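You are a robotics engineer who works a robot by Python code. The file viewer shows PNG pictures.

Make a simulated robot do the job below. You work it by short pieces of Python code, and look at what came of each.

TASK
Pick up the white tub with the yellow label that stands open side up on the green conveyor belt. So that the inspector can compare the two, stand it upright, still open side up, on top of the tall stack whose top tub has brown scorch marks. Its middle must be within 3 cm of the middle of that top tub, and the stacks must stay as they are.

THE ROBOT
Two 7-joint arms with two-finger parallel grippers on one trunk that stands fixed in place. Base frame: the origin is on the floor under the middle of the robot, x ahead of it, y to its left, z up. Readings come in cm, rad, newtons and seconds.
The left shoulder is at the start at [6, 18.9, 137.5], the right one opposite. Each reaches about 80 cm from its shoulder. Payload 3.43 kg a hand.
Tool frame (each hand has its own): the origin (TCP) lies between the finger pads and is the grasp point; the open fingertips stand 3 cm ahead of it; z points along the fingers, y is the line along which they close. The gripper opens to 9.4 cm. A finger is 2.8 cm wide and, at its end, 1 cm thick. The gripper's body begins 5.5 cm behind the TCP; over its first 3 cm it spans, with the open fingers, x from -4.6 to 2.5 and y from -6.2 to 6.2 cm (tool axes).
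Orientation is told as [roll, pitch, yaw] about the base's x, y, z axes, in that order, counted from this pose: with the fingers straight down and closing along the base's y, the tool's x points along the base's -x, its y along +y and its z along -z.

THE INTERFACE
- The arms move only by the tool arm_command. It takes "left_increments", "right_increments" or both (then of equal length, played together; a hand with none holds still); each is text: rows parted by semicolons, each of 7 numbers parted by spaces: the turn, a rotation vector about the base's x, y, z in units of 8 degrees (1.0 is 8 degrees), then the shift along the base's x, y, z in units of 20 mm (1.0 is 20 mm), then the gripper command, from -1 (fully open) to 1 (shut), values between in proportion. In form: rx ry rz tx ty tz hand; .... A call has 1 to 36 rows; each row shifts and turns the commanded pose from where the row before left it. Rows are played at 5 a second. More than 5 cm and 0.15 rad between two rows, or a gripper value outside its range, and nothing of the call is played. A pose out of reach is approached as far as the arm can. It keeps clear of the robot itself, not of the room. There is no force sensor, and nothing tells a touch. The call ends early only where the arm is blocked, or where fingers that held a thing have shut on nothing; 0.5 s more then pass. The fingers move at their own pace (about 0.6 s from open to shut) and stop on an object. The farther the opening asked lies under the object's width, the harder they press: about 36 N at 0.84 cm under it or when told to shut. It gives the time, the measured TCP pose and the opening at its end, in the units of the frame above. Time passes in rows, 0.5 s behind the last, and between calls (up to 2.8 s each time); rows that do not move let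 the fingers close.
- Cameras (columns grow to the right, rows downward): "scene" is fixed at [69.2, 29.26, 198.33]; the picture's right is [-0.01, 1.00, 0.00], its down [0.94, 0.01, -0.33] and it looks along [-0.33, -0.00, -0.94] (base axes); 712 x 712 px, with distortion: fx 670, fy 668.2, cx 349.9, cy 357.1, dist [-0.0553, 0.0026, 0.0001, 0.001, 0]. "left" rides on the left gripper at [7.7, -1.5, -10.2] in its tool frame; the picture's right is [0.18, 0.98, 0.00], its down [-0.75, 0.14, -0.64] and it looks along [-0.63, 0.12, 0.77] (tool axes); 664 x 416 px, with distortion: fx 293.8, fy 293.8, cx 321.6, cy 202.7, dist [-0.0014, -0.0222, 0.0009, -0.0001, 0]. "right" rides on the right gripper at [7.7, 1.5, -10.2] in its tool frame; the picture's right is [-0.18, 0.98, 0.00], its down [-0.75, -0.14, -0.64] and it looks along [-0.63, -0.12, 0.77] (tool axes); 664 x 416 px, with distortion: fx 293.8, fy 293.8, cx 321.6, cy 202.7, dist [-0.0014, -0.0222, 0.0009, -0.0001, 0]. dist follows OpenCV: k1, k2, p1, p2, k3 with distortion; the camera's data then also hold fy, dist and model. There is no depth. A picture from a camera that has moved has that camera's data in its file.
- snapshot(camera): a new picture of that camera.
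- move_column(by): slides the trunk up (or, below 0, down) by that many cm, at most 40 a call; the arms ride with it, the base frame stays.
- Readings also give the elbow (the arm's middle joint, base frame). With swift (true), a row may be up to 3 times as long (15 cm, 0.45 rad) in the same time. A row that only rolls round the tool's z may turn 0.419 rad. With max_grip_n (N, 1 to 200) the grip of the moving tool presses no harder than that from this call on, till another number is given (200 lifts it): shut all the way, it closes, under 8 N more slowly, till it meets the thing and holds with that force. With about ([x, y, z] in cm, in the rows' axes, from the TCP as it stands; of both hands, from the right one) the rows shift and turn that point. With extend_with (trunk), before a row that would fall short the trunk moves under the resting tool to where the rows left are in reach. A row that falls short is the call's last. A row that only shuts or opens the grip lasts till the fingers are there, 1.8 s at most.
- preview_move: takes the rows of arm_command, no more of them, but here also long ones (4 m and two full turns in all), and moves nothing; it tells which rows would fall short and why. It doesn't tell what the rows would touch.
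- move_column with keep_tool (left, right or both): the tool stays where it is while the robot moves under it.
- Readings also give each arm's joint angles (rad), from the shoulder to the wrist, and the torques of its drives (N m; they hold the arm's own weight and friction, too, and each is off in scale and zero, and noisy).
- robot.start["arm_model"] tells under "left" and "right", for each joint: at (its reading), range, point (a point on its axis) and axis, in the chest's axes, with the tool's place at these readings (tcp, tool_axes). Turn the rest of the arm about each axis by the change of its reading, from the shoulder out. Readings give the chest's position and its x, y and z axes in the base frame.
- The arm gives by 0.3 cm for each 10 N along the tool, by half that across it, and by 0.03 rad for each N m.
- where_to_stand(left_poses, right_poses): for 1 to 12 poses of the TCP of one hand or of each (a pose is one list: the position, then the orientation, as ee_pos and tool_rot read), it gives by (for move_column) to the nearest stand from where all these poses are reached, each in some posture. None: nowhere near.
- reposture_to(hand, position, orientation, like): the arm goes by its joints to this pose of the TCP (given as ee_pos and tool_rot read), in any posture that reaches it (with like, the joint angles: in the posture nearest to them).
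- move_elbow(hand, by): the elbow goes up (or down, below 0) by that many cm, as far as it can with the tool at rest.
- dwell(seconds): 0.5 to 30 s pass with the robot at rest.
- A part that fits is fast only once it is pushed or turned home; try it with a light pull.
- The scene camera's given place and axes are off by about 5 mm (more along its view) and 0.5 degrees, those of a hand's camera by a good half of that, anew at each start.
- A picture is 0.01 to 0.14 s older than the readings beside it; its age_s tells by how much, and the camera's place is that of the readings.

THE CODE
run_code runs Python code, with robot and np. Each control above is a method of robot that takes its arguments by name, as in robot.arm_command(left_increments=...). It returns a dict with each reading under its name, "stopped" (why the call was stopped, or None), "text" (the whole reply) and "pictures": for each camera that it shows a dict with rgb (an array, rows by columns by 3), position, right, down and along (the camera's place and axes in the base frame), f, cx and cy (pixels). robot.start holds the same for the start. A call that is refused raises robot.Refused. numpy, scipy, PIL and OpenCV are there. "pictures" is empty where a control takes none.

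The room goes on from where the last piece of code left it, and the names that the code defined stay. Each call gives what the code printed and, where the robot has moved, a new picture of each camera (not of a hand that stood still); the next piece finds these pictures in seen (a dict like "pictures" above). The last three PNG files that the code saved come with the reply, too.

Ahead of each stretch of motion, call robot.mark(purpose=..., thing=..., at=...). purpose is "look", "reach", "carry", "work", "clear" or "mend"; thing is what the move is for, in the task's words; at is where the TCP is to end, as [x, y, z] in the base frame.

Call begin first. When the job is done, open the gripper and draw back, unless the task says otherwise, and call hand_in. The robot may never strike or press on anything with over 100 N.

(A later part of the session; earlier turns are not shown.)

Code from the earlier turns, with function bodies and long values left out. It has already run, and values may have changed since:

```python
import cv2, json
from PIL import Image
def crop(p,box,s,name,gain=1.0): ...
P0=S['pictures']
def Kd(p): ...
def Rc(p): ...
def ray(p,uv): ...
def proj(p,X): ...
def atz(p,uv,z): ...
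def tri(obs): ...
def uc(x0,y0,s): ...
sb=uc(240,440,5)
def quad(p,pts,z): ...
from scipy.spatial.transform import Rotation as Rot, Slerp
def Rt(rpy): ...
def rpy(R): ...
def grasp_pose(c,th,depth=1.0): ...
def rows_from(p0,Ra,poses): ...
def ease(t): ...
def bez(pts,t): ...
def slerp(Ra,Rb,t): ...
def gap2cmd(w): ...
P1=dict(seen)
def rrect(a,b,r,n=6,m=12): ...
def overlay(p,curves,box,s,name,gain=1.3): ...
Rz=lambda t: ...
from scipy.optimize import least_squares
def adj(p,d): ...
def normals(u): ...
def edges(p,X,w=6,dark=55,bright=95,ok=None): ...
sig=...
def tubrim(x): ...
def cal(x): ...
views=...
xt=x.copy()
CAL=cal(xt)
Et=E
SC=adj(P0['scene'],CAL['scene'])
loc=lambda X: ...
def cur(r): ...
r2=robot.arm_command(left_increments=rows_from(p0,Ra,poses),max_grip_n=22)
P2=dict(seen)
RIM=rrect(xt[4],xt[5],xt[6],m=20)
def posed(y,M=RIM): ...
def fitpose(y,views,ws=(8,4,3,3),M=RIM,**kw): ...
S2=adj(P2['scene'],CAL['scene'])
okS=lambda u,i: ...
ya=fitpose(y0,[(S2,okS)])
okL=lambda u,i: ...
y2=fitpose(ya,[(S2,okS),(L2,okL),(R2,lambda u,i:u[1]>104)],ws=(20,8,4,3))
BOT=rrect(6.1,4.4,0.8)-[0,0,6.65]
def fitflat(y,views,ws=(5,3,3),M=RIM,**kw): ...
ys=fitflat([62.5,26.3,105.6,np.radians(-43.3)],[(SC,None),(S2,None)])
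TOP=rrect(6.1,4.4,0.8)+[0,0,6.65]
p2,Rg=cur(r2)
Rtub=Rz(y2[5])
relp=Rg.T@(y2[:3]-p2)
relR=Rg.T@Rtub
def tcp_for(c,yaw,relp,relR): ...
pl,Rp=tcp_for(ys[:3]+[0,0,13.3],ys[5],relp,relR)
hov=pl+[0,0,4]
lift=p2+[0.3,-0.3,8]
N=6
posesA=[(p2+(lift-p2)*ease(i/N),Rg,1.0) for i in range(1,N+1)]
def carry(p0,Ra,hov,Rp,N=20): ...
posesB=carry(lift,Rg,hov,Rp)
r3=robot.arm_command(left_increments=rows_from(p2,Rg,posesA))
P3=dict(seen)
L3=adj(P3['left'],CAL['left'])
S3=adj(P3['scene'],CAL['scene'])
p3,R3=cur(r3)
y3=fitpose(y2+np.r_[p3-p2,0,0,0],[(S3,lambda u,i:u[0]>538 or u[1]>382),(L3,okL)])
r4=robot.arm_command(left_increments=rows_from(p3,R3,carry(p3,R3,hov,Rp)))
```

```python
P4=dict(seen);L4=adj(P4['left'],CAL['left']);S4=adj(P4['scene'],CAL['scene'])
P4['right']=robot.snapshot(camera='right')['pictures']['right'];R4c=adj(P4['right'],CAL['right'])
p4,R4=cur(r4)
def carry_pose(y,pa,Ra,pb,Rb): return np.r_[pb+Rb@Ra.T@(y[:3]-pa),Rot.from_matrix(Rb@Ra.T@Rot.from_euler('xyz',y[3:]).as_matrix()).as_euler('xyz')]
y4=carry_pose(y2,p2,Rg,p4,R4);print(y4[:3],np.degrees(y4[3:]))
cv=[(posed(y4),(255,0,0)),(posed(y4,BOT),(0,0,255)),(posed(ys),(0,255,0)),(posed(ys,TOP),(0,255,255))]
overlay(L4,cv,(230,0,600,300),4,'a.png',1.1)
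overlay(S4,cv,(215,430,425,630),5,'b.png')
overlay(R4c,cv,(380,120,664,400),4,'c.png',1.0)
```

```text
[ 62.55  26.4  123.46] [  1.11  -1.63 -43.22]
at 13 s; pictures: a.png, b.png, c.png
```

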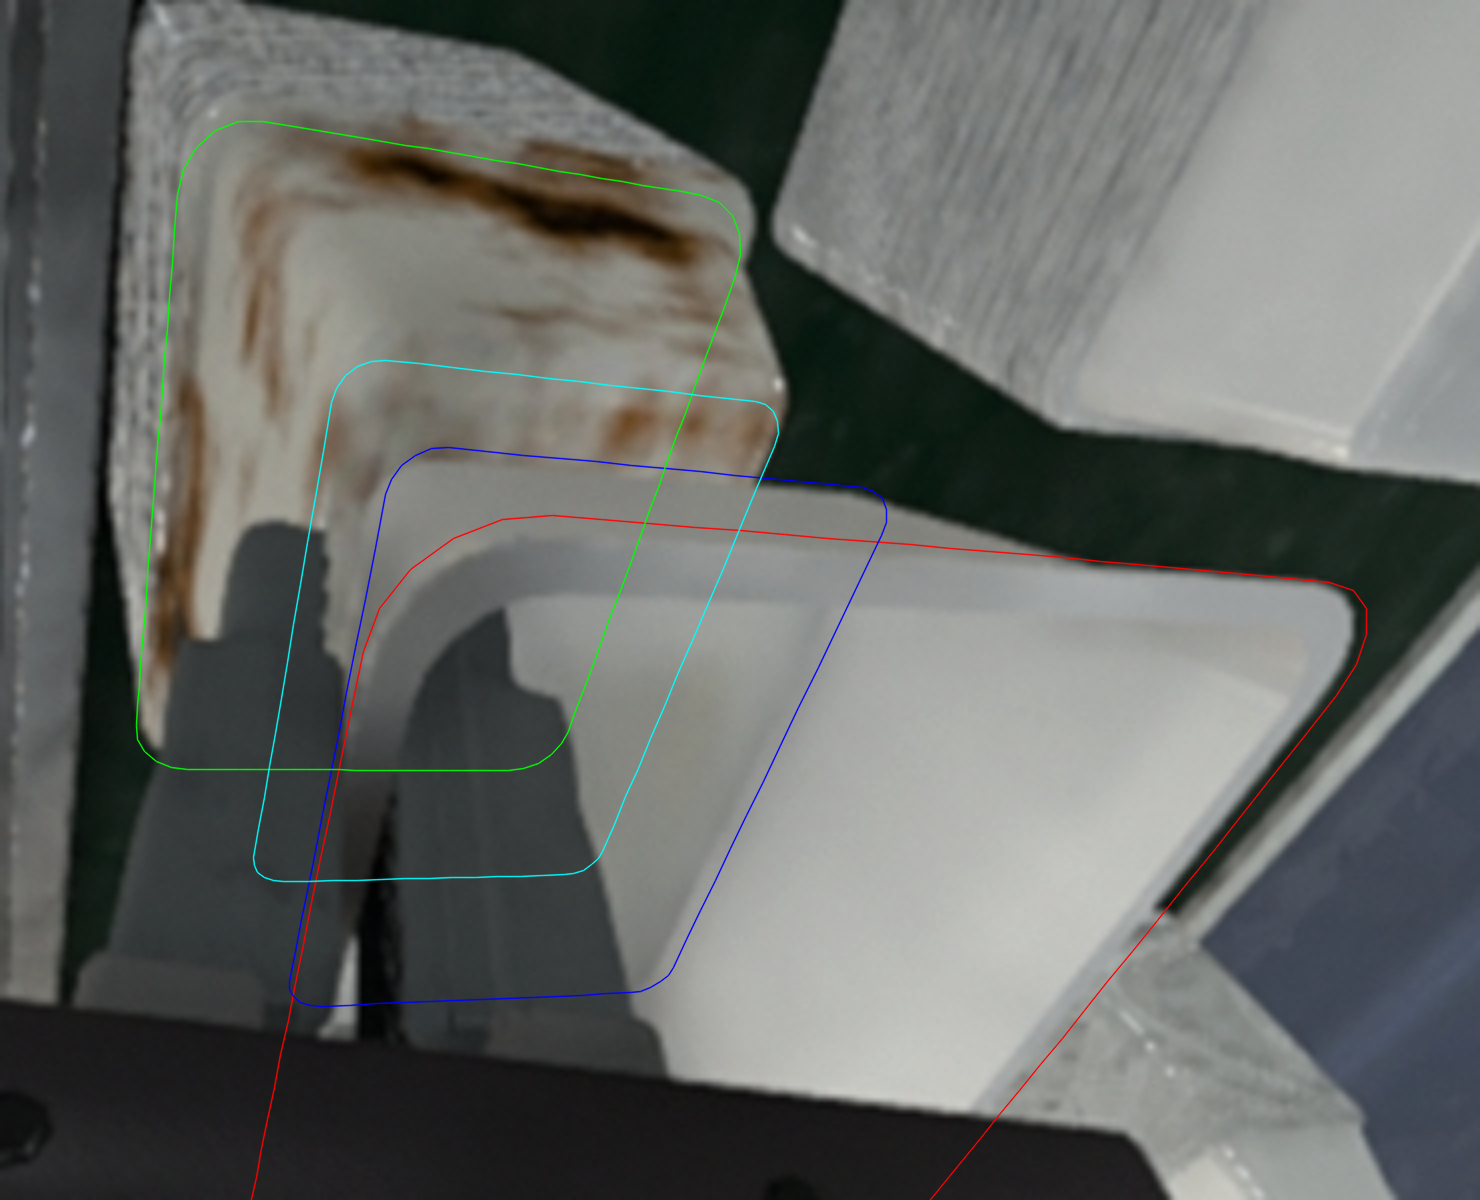

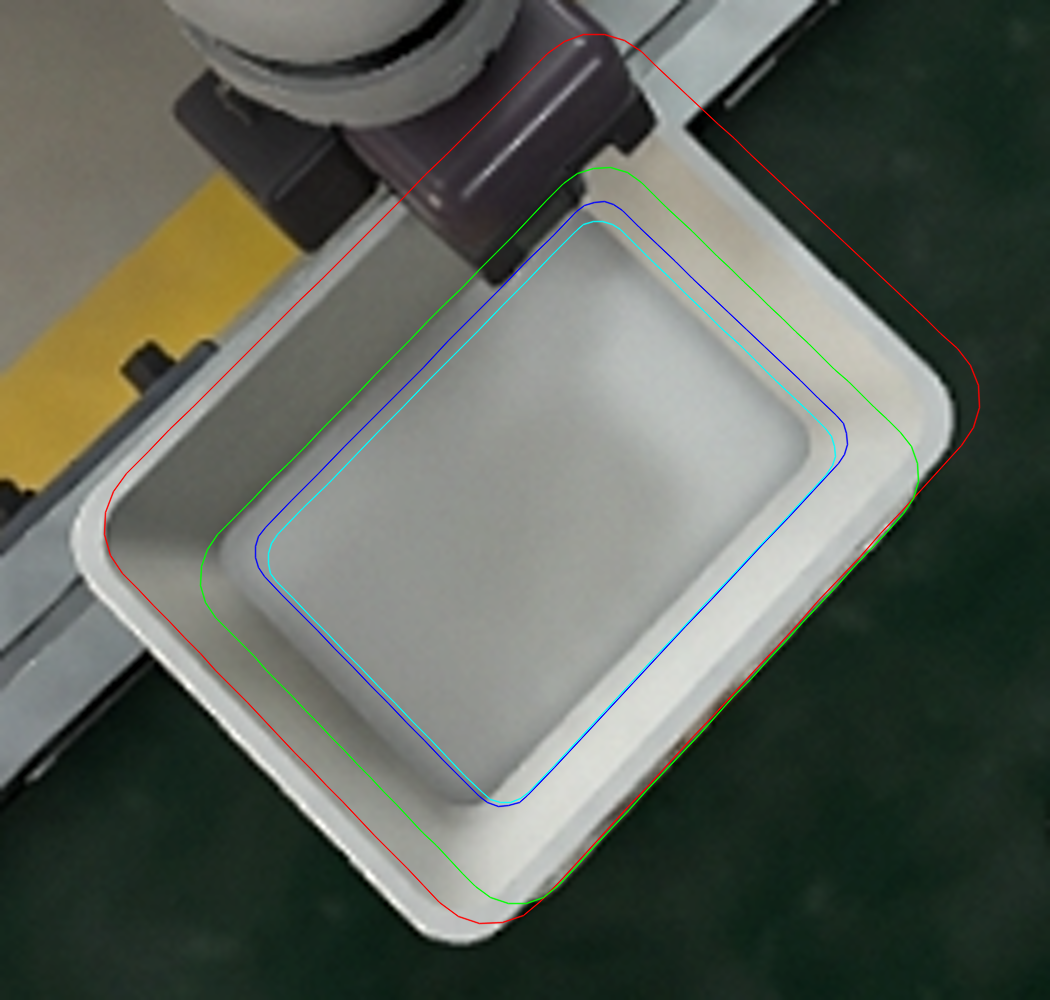

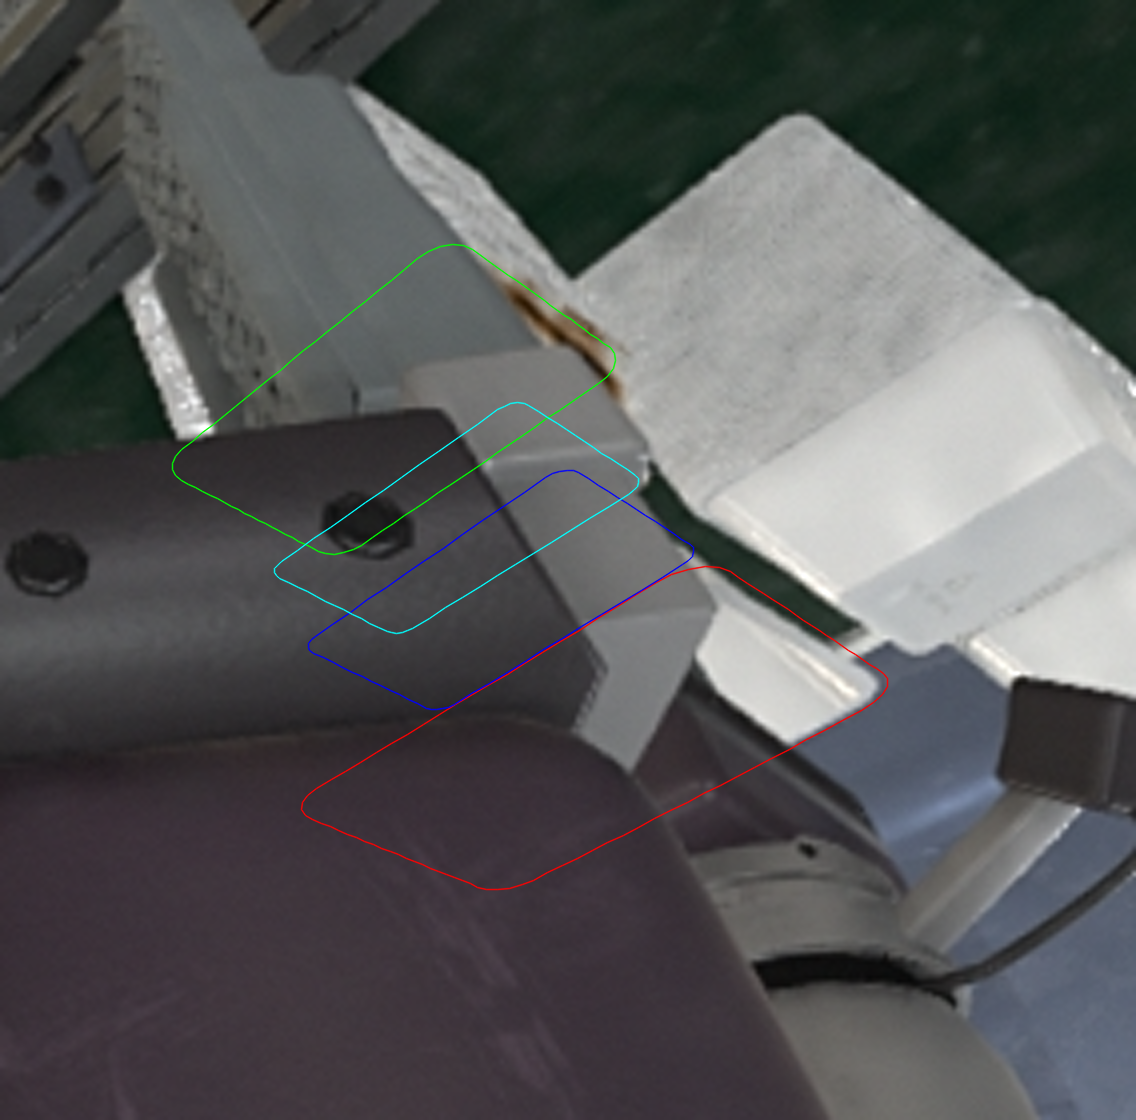

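```python
def cropc(p,box,s,name,lo,hi):
    im=np.clip((p['rgb'].astype(float)-lo)*255/(hi-lo),0,255).astype(np.uint8);x0,y0,x1,y1=box
    Image.fromarray(cv2.resize(im[y0:y1,x0:x1],None,fx=s,fy=s,interpolation=cv2.INTER_CUBIC)).save(name)
cropc(P4['left'],(245,0,465,200),6,'a.png',50,170)
cropc(P3['left'],(240,90,600,300),4,'b.png',0,180)
cropc(P4['left'],(240,90,600,300),4,'c.png',0,180)
```

```text
at 13 s; pictures: a.png, b.png, c.png
```

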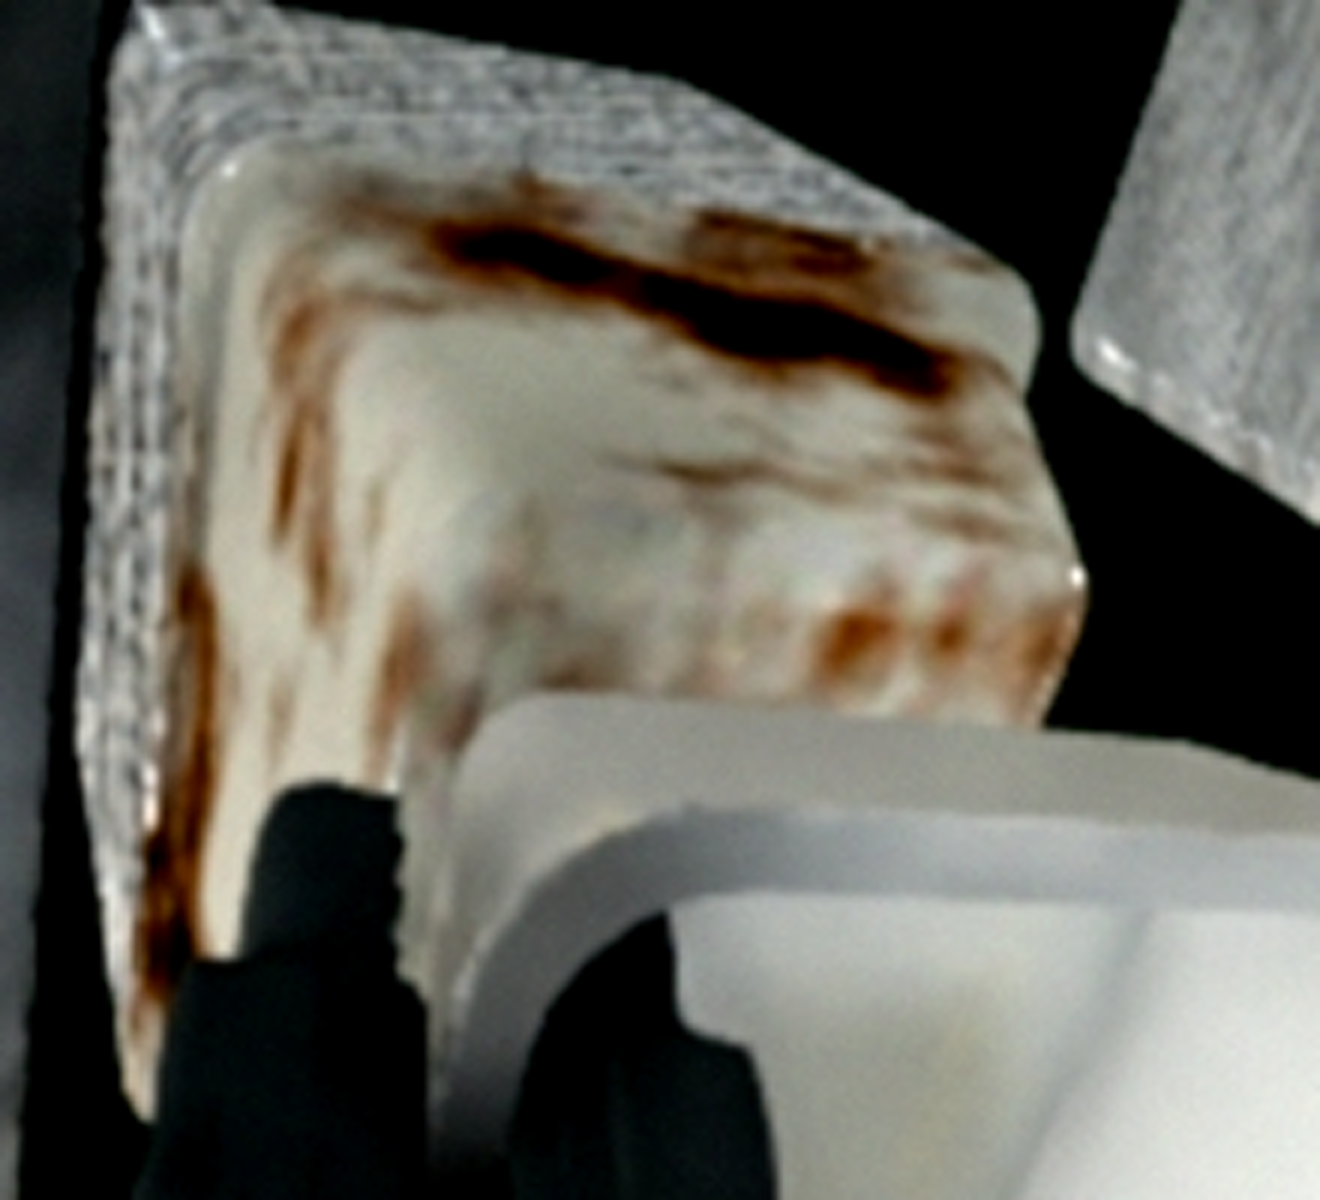

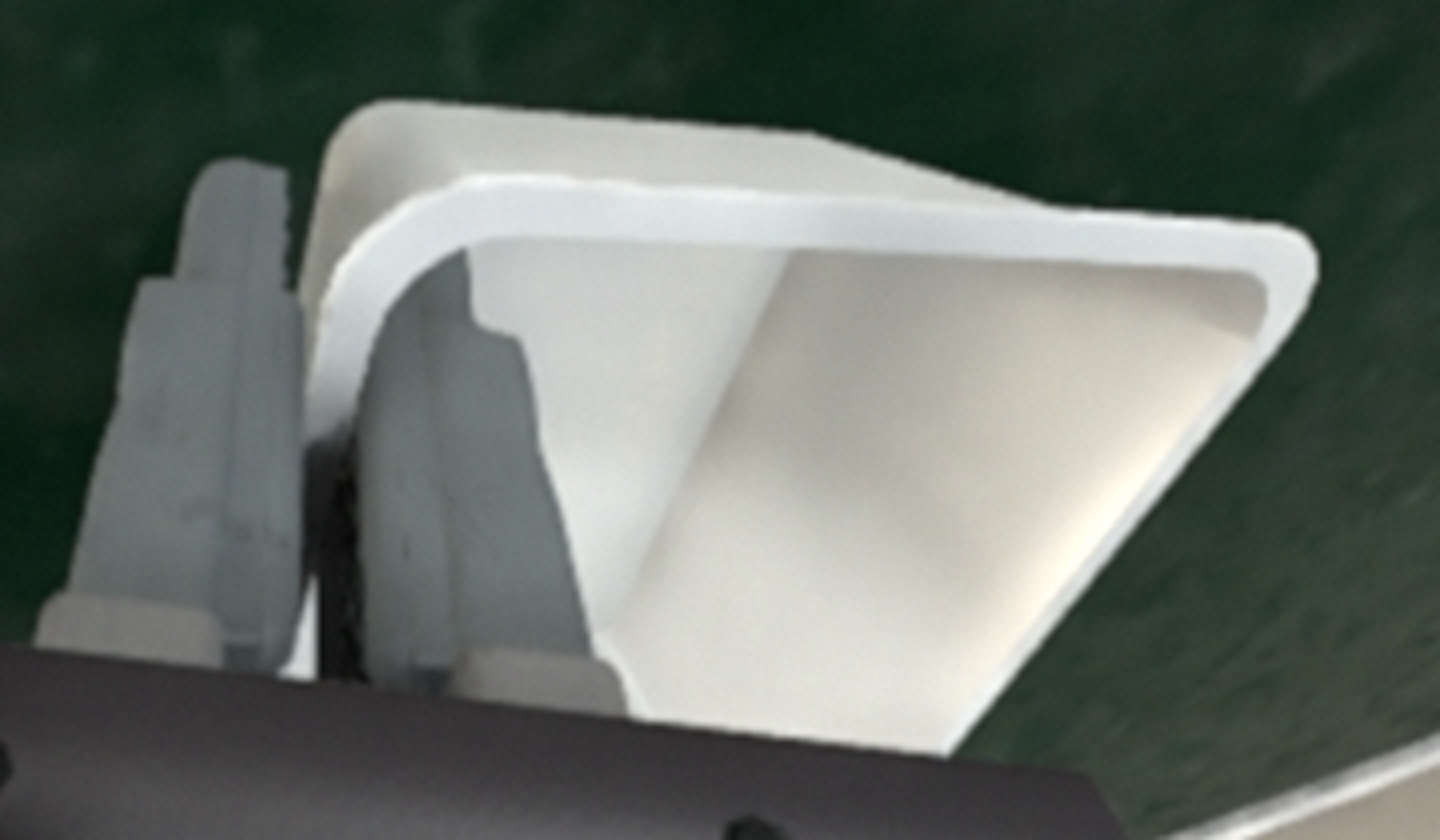

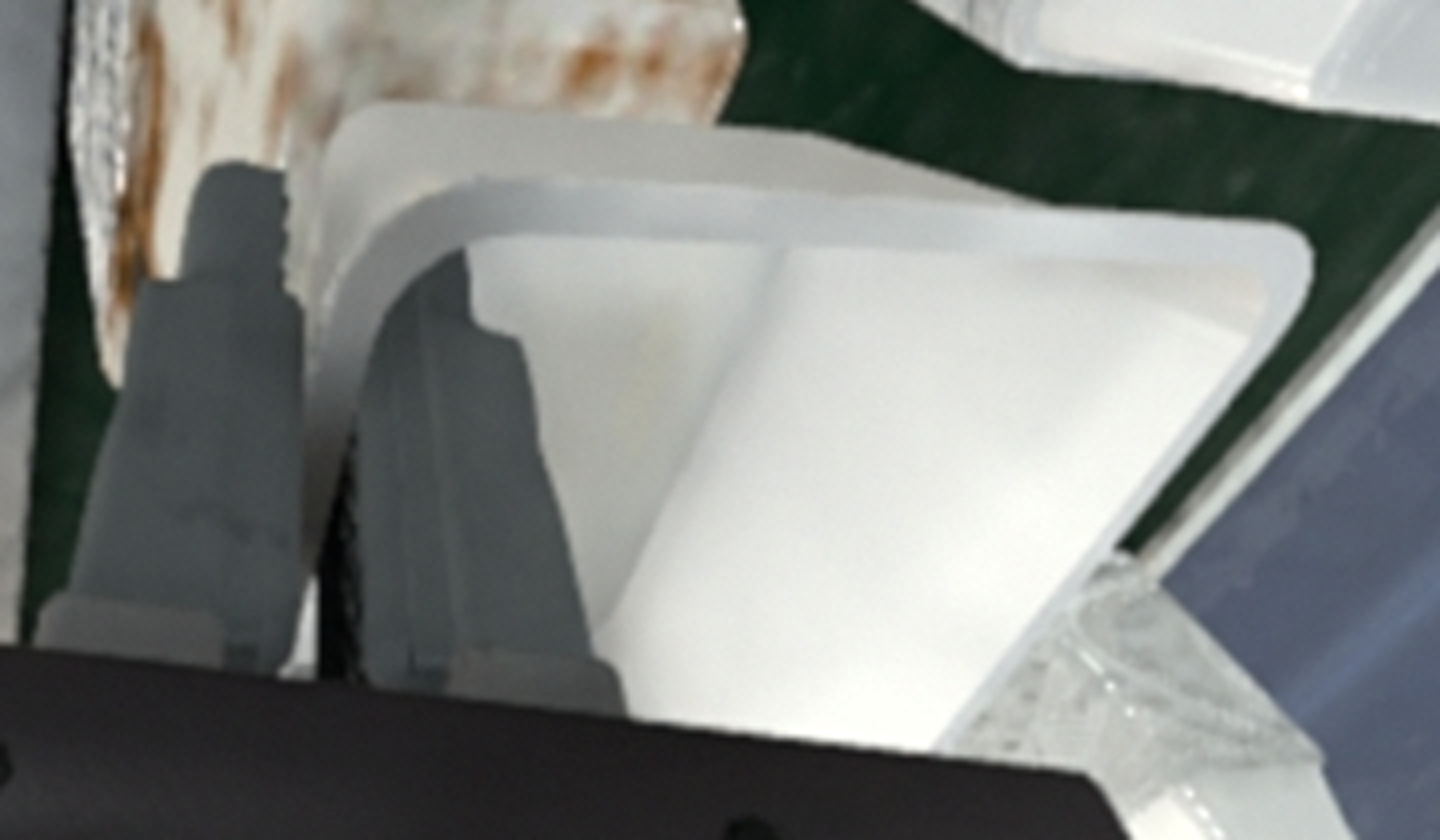

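```python
def cdist(p,X,U):
    u=proj(p,X);a=u;b=np.roll(u,-1,0);d=b-a;L=np.sum(d*d,1)+1e-12
    t=np.clip(np.einsum('ijk,jk->ij',U[:,None]-a[None],d)/L,0,1);D=U[:,None]-(a[None]+t[...,None]*d[None]);n=np.linalg.norm(D,axis=2);j=n.argmin(1);i=np.arange(len(U))
    return n[i,j]*np.sign(d[j,0]*D[i,j,1]-d[j,1]*D[i,j,0])
def auto(p,y,ok,ws=(10,5,3)):
    y=fitpose(y,[(p,ok)],ws=ws);return edges(p,posed(y),w=2,ok=ok)[1]
m4=uc(240,90,4);m6=uc(245,0,6);M=lambda f,l:np.array([f(*a) for a in l])
s4=uc(215,430,5);rr4=uc(380,120,4)
O=[] # cam, picture, object, curve, points, sigma
for (k,p,ok),e in zip(views,Et): O.append((k,p,'t0','rim',e[1],1.0))
O.append(('scene',P2['scene'],'t2','rim',auto(S2,ya,okS),1.0))
O.append(('scene',P3['scene'],'t3','rim',auto(S3,y3,lambda u,i:u[0]>538 or u[1]>382),1.0))
O.append(('scene',P4['scene'],'t4','rim',M(s4,[(700,141),(800,236),(900,331),(955,418),(930,475),(860,548),(650,773),(540,890),(460,945),(400,912),(300,808),(200,704),(100,600),(70,538),(110,466),(250,326),(360,216)]),0.6))
O.append(('scene',P0['scene'],'st','rim',edges(SC,posed(ys),w=2)[1],1.0))
O.append(('left',P2['left'],'t2','rim',M(m4,[(315,335),(335,268),(400,202),(480,175),(600,182),(800,197),(1000,211),(1150,220),(1290,231),(1338,275),(1300,350),(1200,474),(1100,596),(1000,720)]),0.8))
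O.append(('left',P2['left'],'t2','bot',M(m4,[(322,220),(340,142),(400,101),(500,108),(650,123),(800,138)]),0.8))
O.append(('left',P3['left'],'t3','rim',M(m4,[(315,335),(335,268),(400,202),(480,174),(600,179),(800,192),(1000,204),(1150,213),(1270,221),(1319,265),(1280,342),(1200,441),(1100,565),(1000,689)]),0.8))
O.append(('left',P3['left'],'t3','bot',M(m4,[(313,220),(331,142),(390,100),(500,106),(650,118),(790,130)]),0.8))
O.append(('left',P4['left'],'t4','rim',M(m4,[(315,335),(335,268),(400,203),(480,175),(600,179),(800,192),(1000,204),(1150,212),(1265,220),(1314,263),(1275,342),(1200,435),(1130,523),(1000,685)]),0.8))
O.append(('left',P4['left'],'t4','bot',M(m4,[(329,142),(388,100),(500,106),(650,118),(790,130)]),0.8))
O.append(('right',P4['right'],'t4','rim',M(rr4,[(740,590),(820,642),(880,690),(800,740)]),1.0))
O.append(('left',P4['left'],'st','rim',M(m6,[(180,260),(220,165),(290,138),(520,174),(720,207),(850,230),(1000,262),(1040,325),(1028,385),(165,600),(138,900),(122,1070)]),1.0))
O.append(('left',P4['left'],'st','top',M(m6,[(1087,595),(1068,660),(1046,715)]),1.0))
# scorch spots on the top face seen by both cameras
spots=[(sb(594,352),m6(860,640)),(sb(637,383),m6(948,636)),(sb(467,292),m6(575,685))]
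def unpack(z):
    a,b,r,ab,bb,rb_,h=z[:7]
    cur_={'rim':rrect(a,b,r,m=4),'bot':rrect(ab,bb,rb_,m=4)-[0,0,h],'top':rrect(ab,bb,rb_,m=4)+[0,0,h-0.1]}
    ob={'t0':np.r_[z[7:10],0,0,z[10]],'t2':z[11:17],'t3':z[17:23],'t4':z[23:29],'st':np.r_[z[29:32],0,0,z[32]]}
    return cur_,ob,{'scene':z[33:39],'left':z[39:45],'right':z[45:51]}
lp=[P0['left'],P1['left'],P2['left'],P3['left'],P4['left']]
def camof(k,p,z,c):
    d=c[k].copy()
    for i,q in enumerate(lp):
        if q is p: d=d+z[51+6*i:57+6*i]
    return adj(p,d)
def resz(z,show=False):
    cu,ob,c=unpack(z);r=[]
    for k,p,o,cv_,U,s in O:
        e=cdist(camof(k,p,z,c),posed(ob[o],cu[cv_]),U);r.append(e/s)
        if show:print(k,o,cv_,len(e),'%.2f'%np.sqrt(np.mean(e**2)))
    for a,b in spots:
        e=proj(camof('left',P4['left'],z,c),atz(adj(P0['scene'],c['scene']),a,z[31]+z[6]-.1))[0]-b;r.append(e/1.5)
        if show:print('spot',e)
    r+=[c[k]/sig[k] for k in sig]+[z[51:]/np.tile([.05,.05,.05,.002,.002,.002],5),np.array([(z[13]-z[9])/.1,z[14]/.01,z[15]/.01])]
    return np.concatenate(r)
z0=np.r_[xt[4:7],6.1,4.4,.9,6.65,xt[:4],y2,carry_pose(y2,p2,Rg,p3,R3),y4,ys[:3],ys[5],xt[7:25],np.zeros(30)]
f=least_squares(resz,z0,loss='soft_l1',x_scale='jac');z=f.x;resz(z,True)
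cu,ob,C2=unpack(z);print(z[:7])
for k,v in ob.items():print(k,v[:3],np.degrees(v[3:]))
print({k:np.r_[v[:3],np.degrees(v[3:])] for k,v in C2.items()})
B=posed(ob['t4'],cu['bot']);print('bottom z',B[:,2].min(),B[:,2].max(),'stack top',z[31]+z[6]-.1)
```

```text
[73] [39.17 58.12 99.39] [ 0.13 -0.95 18.72] rms 0.09087865857511071
[71] [ 39.74  57.44 107.9 ] [ 0.44 -2.52 18.15] rms 0.2819773527569582
scene t0 rim 58 0.26
left t0 rim 47 0.21
left t0 rim 46 0.20
right t0 rim 7 0.33
scene t2 rim 73 0.20
scene t3 rim 71 0.39
scene t4 rim 17 0.28
scene st rim 57 0.24
left t2 rim 14 0.29
left t2 bot 6 0.37
left t3 rim 14 0.27
left t3 bot 6 0.24
left t4 rim 14 0.17
left t4 bot 5 0.12
right t4 rim 4 0.34
left st rim 12 0.48
left st top 3 0.13
spot [-1.66 -0.43]
spot [-0.06 -0.71]
spot [0.38 3.1 ]
[8.05 6.39 1.44 6.   4.41 0.94 6.5 ]
t0 [34.99 56.61 99.54] [ 0.    0.   18.59]
t2 [39.25 58.1  99.54] [ 0.06 -1.29 18.84]
t3 [ 39.56  57.66 107.28] [-0.66 -1.25 18.86]
t4 [ 62.69  26.13 123.59] [ -1.11  -1.05 -43.31]
st [ 62.5   26.59 106.58] [  0.     0.   -43.26]
{'scene': array([ 0.02, -0.17,  0.53,  0.27, -0.22,  0.36]), 'left': array([ 0.05, -0.11,  0.03, -0.35, -0.09, -0.1 ]), 'right': array([ 0.01,  0.13, -0.22, -0.05, -0.32, -0.32])}
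bottom z 116.90685814216118 117.27712174418158 stack top 112.98429553913002
at 13 s; pictures: none, as the robot has not moved
```

```python
t4=ob['t4'].copy();st=ob['st'].copy();t4[4]*=0.5
relp=R4.T@(t4[:3]-p4);relR=R4.T@Rot.from_euler('xyz',t4[3:]).as_matrix()
pl,Rp=tcp_for(st[:3]+[0,0,2*z[6]-.1],st[5],relp,relR);print(pl,rpy(Rp))
N=8
poses=[(bez([p4,pl+[0,0,2],pl],ease(i/N)),slerp(R4,Rp,ease(i/5)),1.0) for i in range(1,N+1)]
robot.mark(purpose='carry',thing='white tub with the yellow label',at=[float(v) for v in pl])
r5=robot.arm_command(left_increments=rows_from(p4,R4,poses));print(r5['text'])
```

```text
[ 55.18  25.55 118.52] [ 0.25  0.01 -0.75]
clock: 15.6
left_ee_pos: [55.2, 25.53, 118.68]
left_tool_rot: [0.249, 0.006, -0.76]
left_finger_gap: 0.97
left_joint angles: [0.061, 0.77, 0.084, 1.566, -0.328, 0.567, -0.559]
left_joint torques: [-0.04, -14.45, -8.37, -4.63, -0.13, -0.09, -0.03]
left_elbow: [31.21, 20.58, 156.55]
right_ee_pos: [28.42, 3.35, 134.52]
right_tool_rot: [-0.002, 0.003, 0.001]
right_finger_gap: 9.42
right_joint angles: [-0.782, 0.091, 0.079, 2.032, -0.002, 0.941, 0.782]
right_joint torques: [0.37, -8.97, -7.44, -4.29, -0.04, 0.05, 0.09]
right_elbow: [11.28, -13.71, 168.59]
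left joints allow a turn about the tool's z of: [2.443, -3.491]
trunk travel left (down, up): [-94.7, 4.3]
chest position: [0.21, 0.02, 137.52]
chest axes: [[1.0, 0.0, -0.0014], [0.0, 1.0, -0.0006], [0.0014, 0.0006, 1.0]]
at 16 s; pictures: scene, left
```

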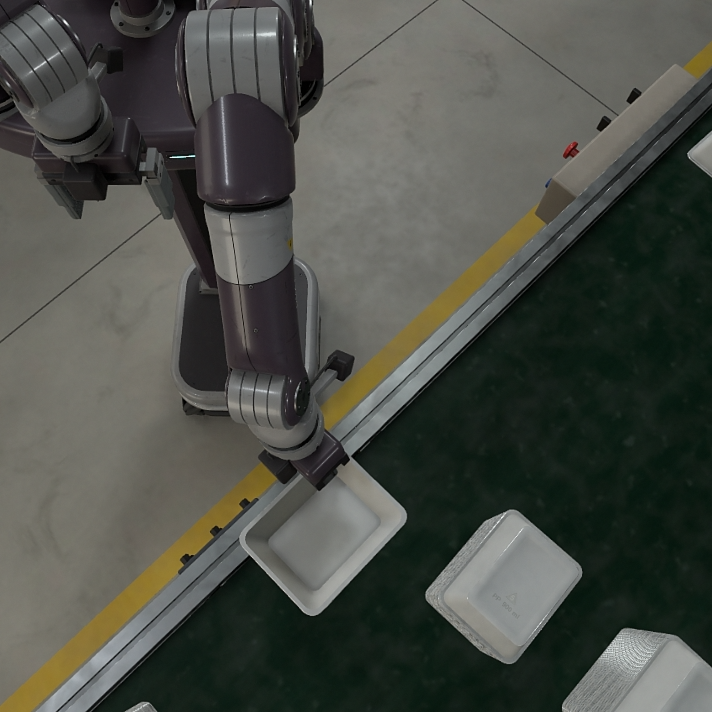

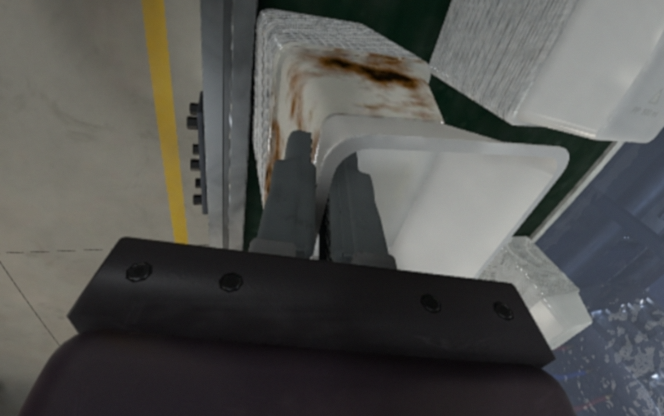

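```python
P5=dict(seen);p5,R5=cur(r5);L5=adj(P5['left'],C2['left'])
y5=carry_pose(ob['t4'],p4,R4,p5,R5);print(y5[:3],np.degrees(y5[3:]))
overlay(L5,[(posed(y5,cu['rim']),(255,0,0)),(posed(y5,cu['bot']),(0,0,255)),(posed(st,cu['rim']),(0,255,0)),(posed(st,cu['top']),(0,255,255))],(230,0,600,300),4,'a.png',1.1)
cropc(P5['left'],(280,70,480,170),7,'b.png',50,170)
cropc(P5['left'],(240,90,600,300),4,'c.png',0,180)
```

```text
[ 62.53  26.52 119.68] [  0.15  -0.65 -43.57]
at 16 s; pictures: a.png, b.png, c.png
```

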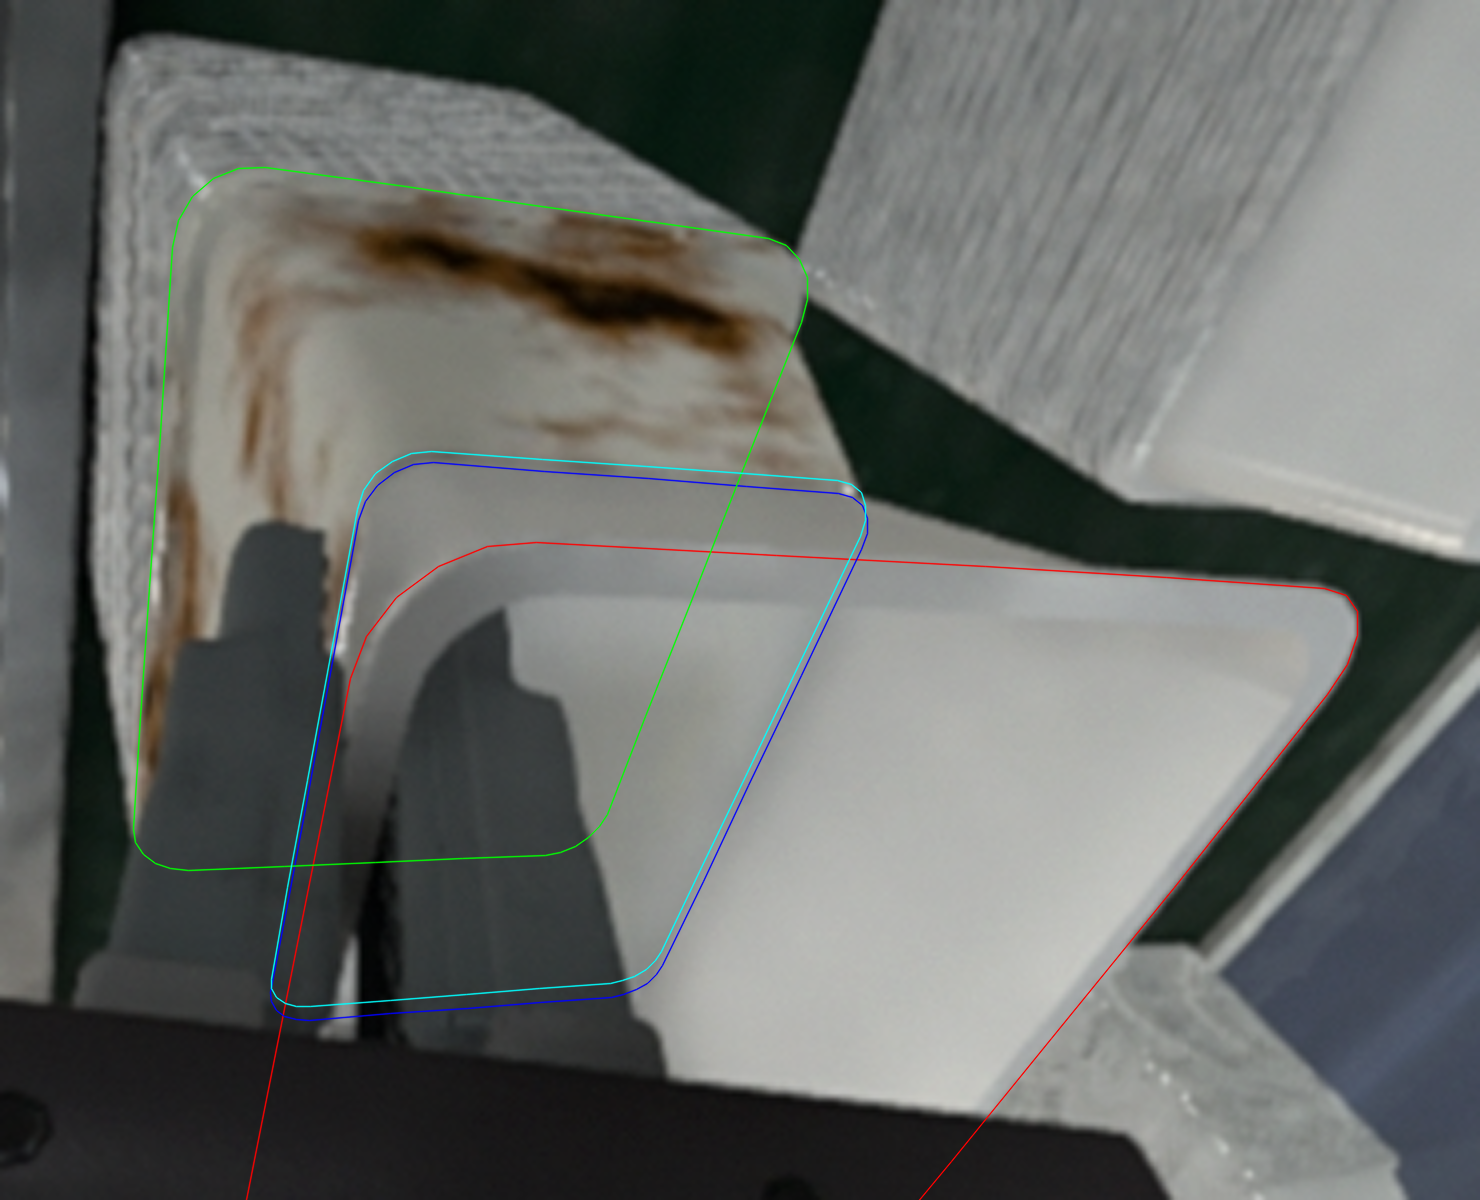

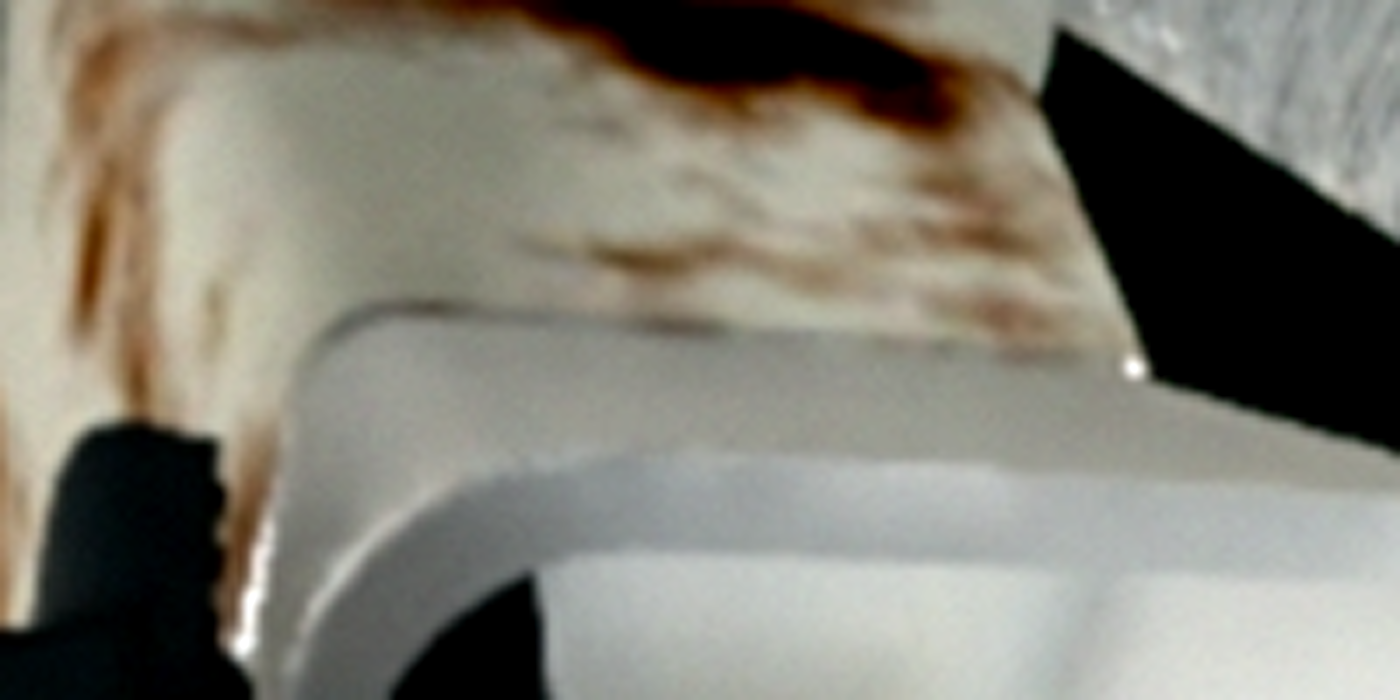

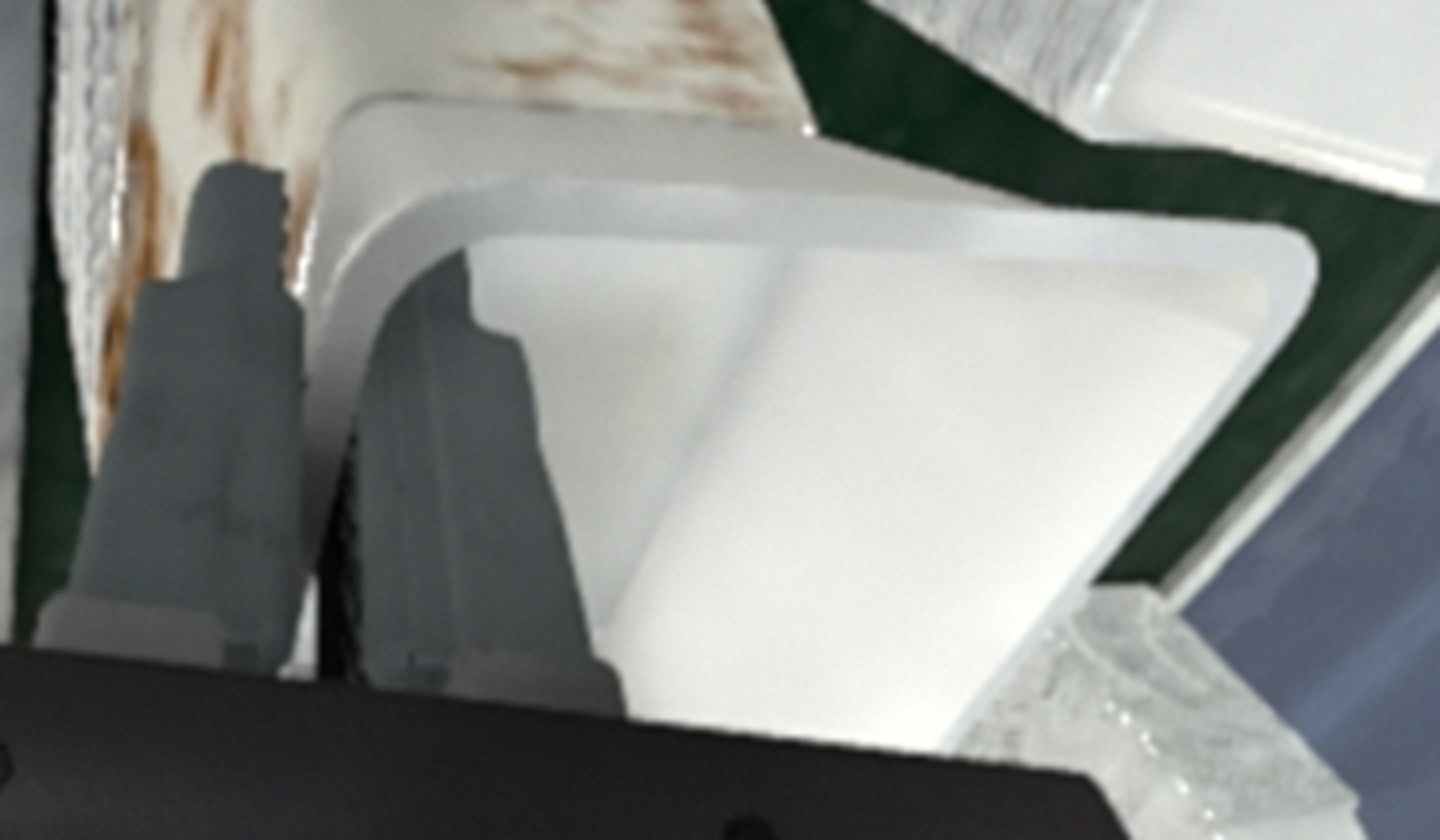

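```python
seat=p5-[0,0,0.22];out=seat-7*R5[:,2];end=seat-14*R5[:,2]+[-5,0,0]
poses=[(seat,R5,1.0),(seat,R5,gap2cmd(4.0))]
N=10
for i in range(1,N+1):
    q=bez([seat,seat-7*R5[:,2],seat-12*R5[:,2],end],ease(i/N));up=(seat-q)@R5[:,2]
    poses.append((q,R5,gap2cmd(4.0+5.4*np.clip((up-6.5)/6,0,1))));print(R5.T@(q-seat),poses[-1][2])
rows6=rows_from(p5,R5,poses)
pv=robot.preview_move(left_increments=rows6)['text'];print(pv)
if 'every row is in reach' in pv:
    robot.mark(purpose='clear',thing='white tub with the yellow label',at=[float(v) for v in end])
    r6=robot.arm_command(left_increments=rows6);print(r6['text'],r6['stopped'])
```

```text
[ 0.   -0.   -0.51] 0.14893617021276595
[ 0.   -0.   -1.95] 0.14893617021276595
[ 0.03 -0.03 -4.07] 0.14893617021276595
[ 0.15 -0.14 -6.53] 0.14280204761214255
[ 0.45 -0.42 -8.98] -0.3256653584179796
[  1.02  -0.94 -11.13] -0.736914319096682
[  1.81  -1.67 -12.8 ] -1.0
[  2.68  -2.47 -13.96] -1.0
[  3.36  -3.1  -14.62] -1.0
[  3.62  -3.34 -14.83] -1.0
every row is in reach
clock: 18.6
left_ee_pos: [48.07, 22.96, 132.09]
left_tool_rot: [0.247, 0.008, -0.756]
left_finger_gap: 9.41
left_joint angles: [0.005, 0.356, 0.038, 1.826, -0.267, 0.77, -0.583]
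left_joint torques: [-0.55, -11.23, -7.37, -4.98, -0.24, -0.11, 0.02]
left_elbow: [20.86, 19.31, 165.99]
right_ee_pos: [28.43, 3.35, 134.52]
right_tool_rot: [-0.002, 0.003, 0.0]
right_finger_gap: 9.42
right_joint angles: [-0.78, 0.093, 0.079, 2.03, 0.0, 0.941, 0.78]
right_joint torques: [-0.07, -9.34, -7.36, -4.13, -0.05, 0.0, 0.11]
right_elbow: [11.51, -13.69, 168.75]
left joints allow a turn about the tool's z of: [2.269, -3.491]
trunk travel left (down, up): [-94.7, 4.3]
chest position: [0.12, 0.05, 137.66]
chest axes: [[1.0, 0.0, -0.0011], [0.0, 1.0, -0.0006], [0.0011, 0.0006, 1.0]] None
at 19 s; pictures: scene, left
```

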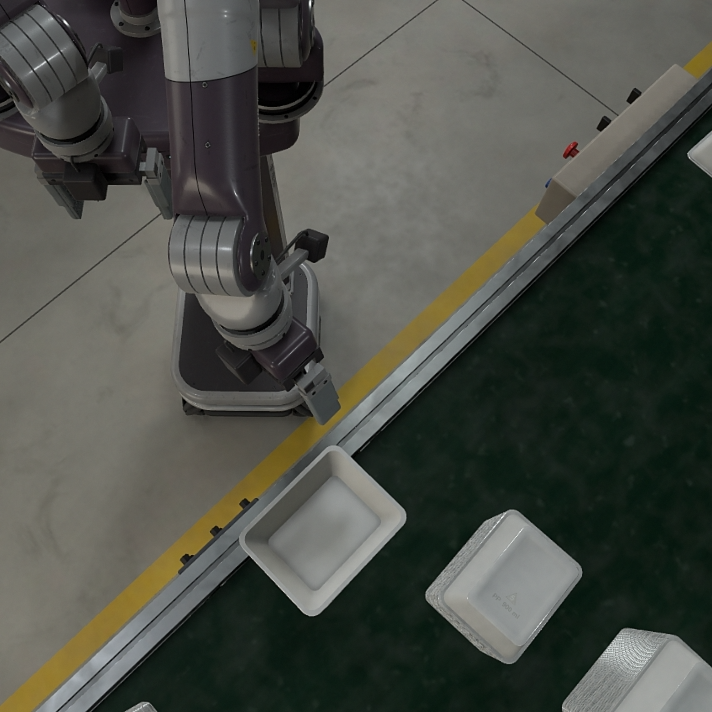

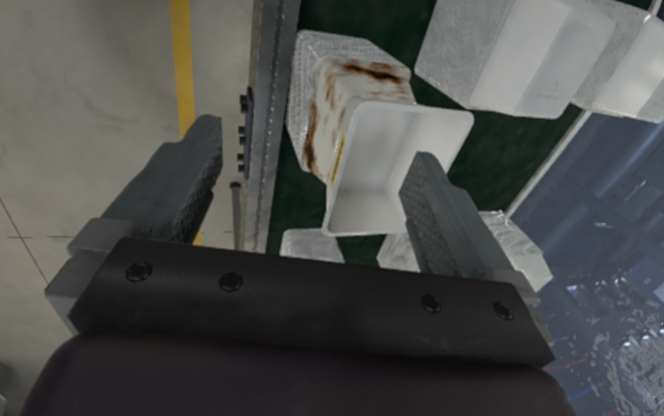

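```python
P6=dict(seen);L6=adj(P6['left'],C2['left']);S6=adj(P6['scene'],C2['scene'])
y6=fitpose(y5,[(S6,None)],M=rrect(*z[:3],m=20))
print('offset',y6[:3]-st[:3],np.linalg.norm(y6[:2]-st[:2]))
overlay(L6,[(posed(y6,cu['rim']),(255,0,0)),(posed(st,cu['rim']),(0,255,0))],(260,10,500,260),4,'a.png',1.1)
```

```text
[69] [ 62.55  26.55 124.29] [ -0.52 -18.2  -43.62] rms 0.254174130931787
offset [ 0.04 -0.04 17.71] 0.055360636565599454
at 19 s; pictures: a.png
```

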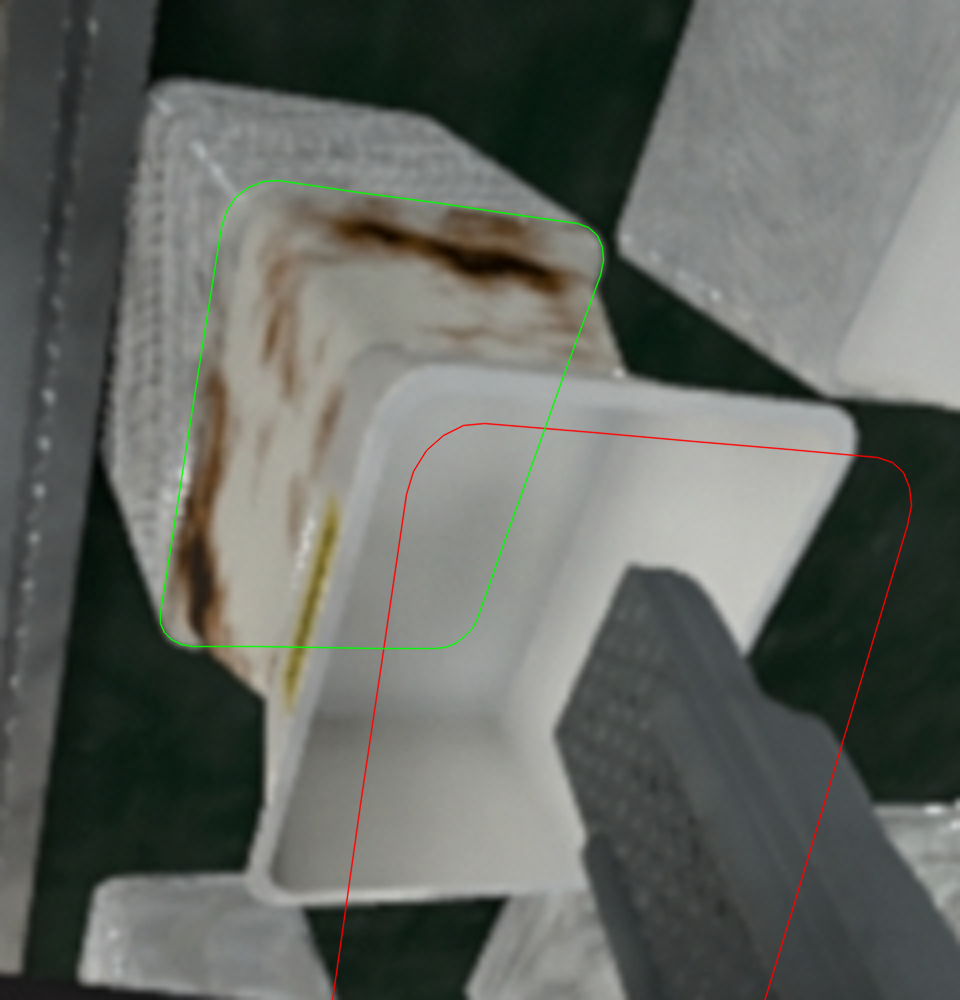

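```python
y6=fitpose(y5-[0,0,.2,0,0,0],[(S6,None),(L6,lambda u,i:(u[0]>420 and u[1]<108) or (u[0]>450 and u[1]<168) or (u[1]>228 and 338<u[0]<385))],ws=(3,3,2),M=rrect(*z[:3],m=20))
print('offset',y6[:3]-st[:3],np.linalg.norm(y6[:2]-st[:2]))
overlay(L6,[(posed(y6,cu['rim']),(255,0,0)),(posed(st,cu['rim']),(0,255,0))],(260,10,500,260),4,'a.png',1.1)
overlay(S6,[(posed(y6,cu['rim']),(255,0,0)),(posed(st,cu['top']),(0,255,0))],(215,430,425,630),4,'b.png')
```

```text
[66, 33] [ 62.61  26.49 119.68] [  0.99  -0.87 -43.79] rms 0.20035785271319012
offset [ 0.11 -0.1  13.1 ] 0.14512355004329086
at 19 s; pictures: a.png, b.png
```

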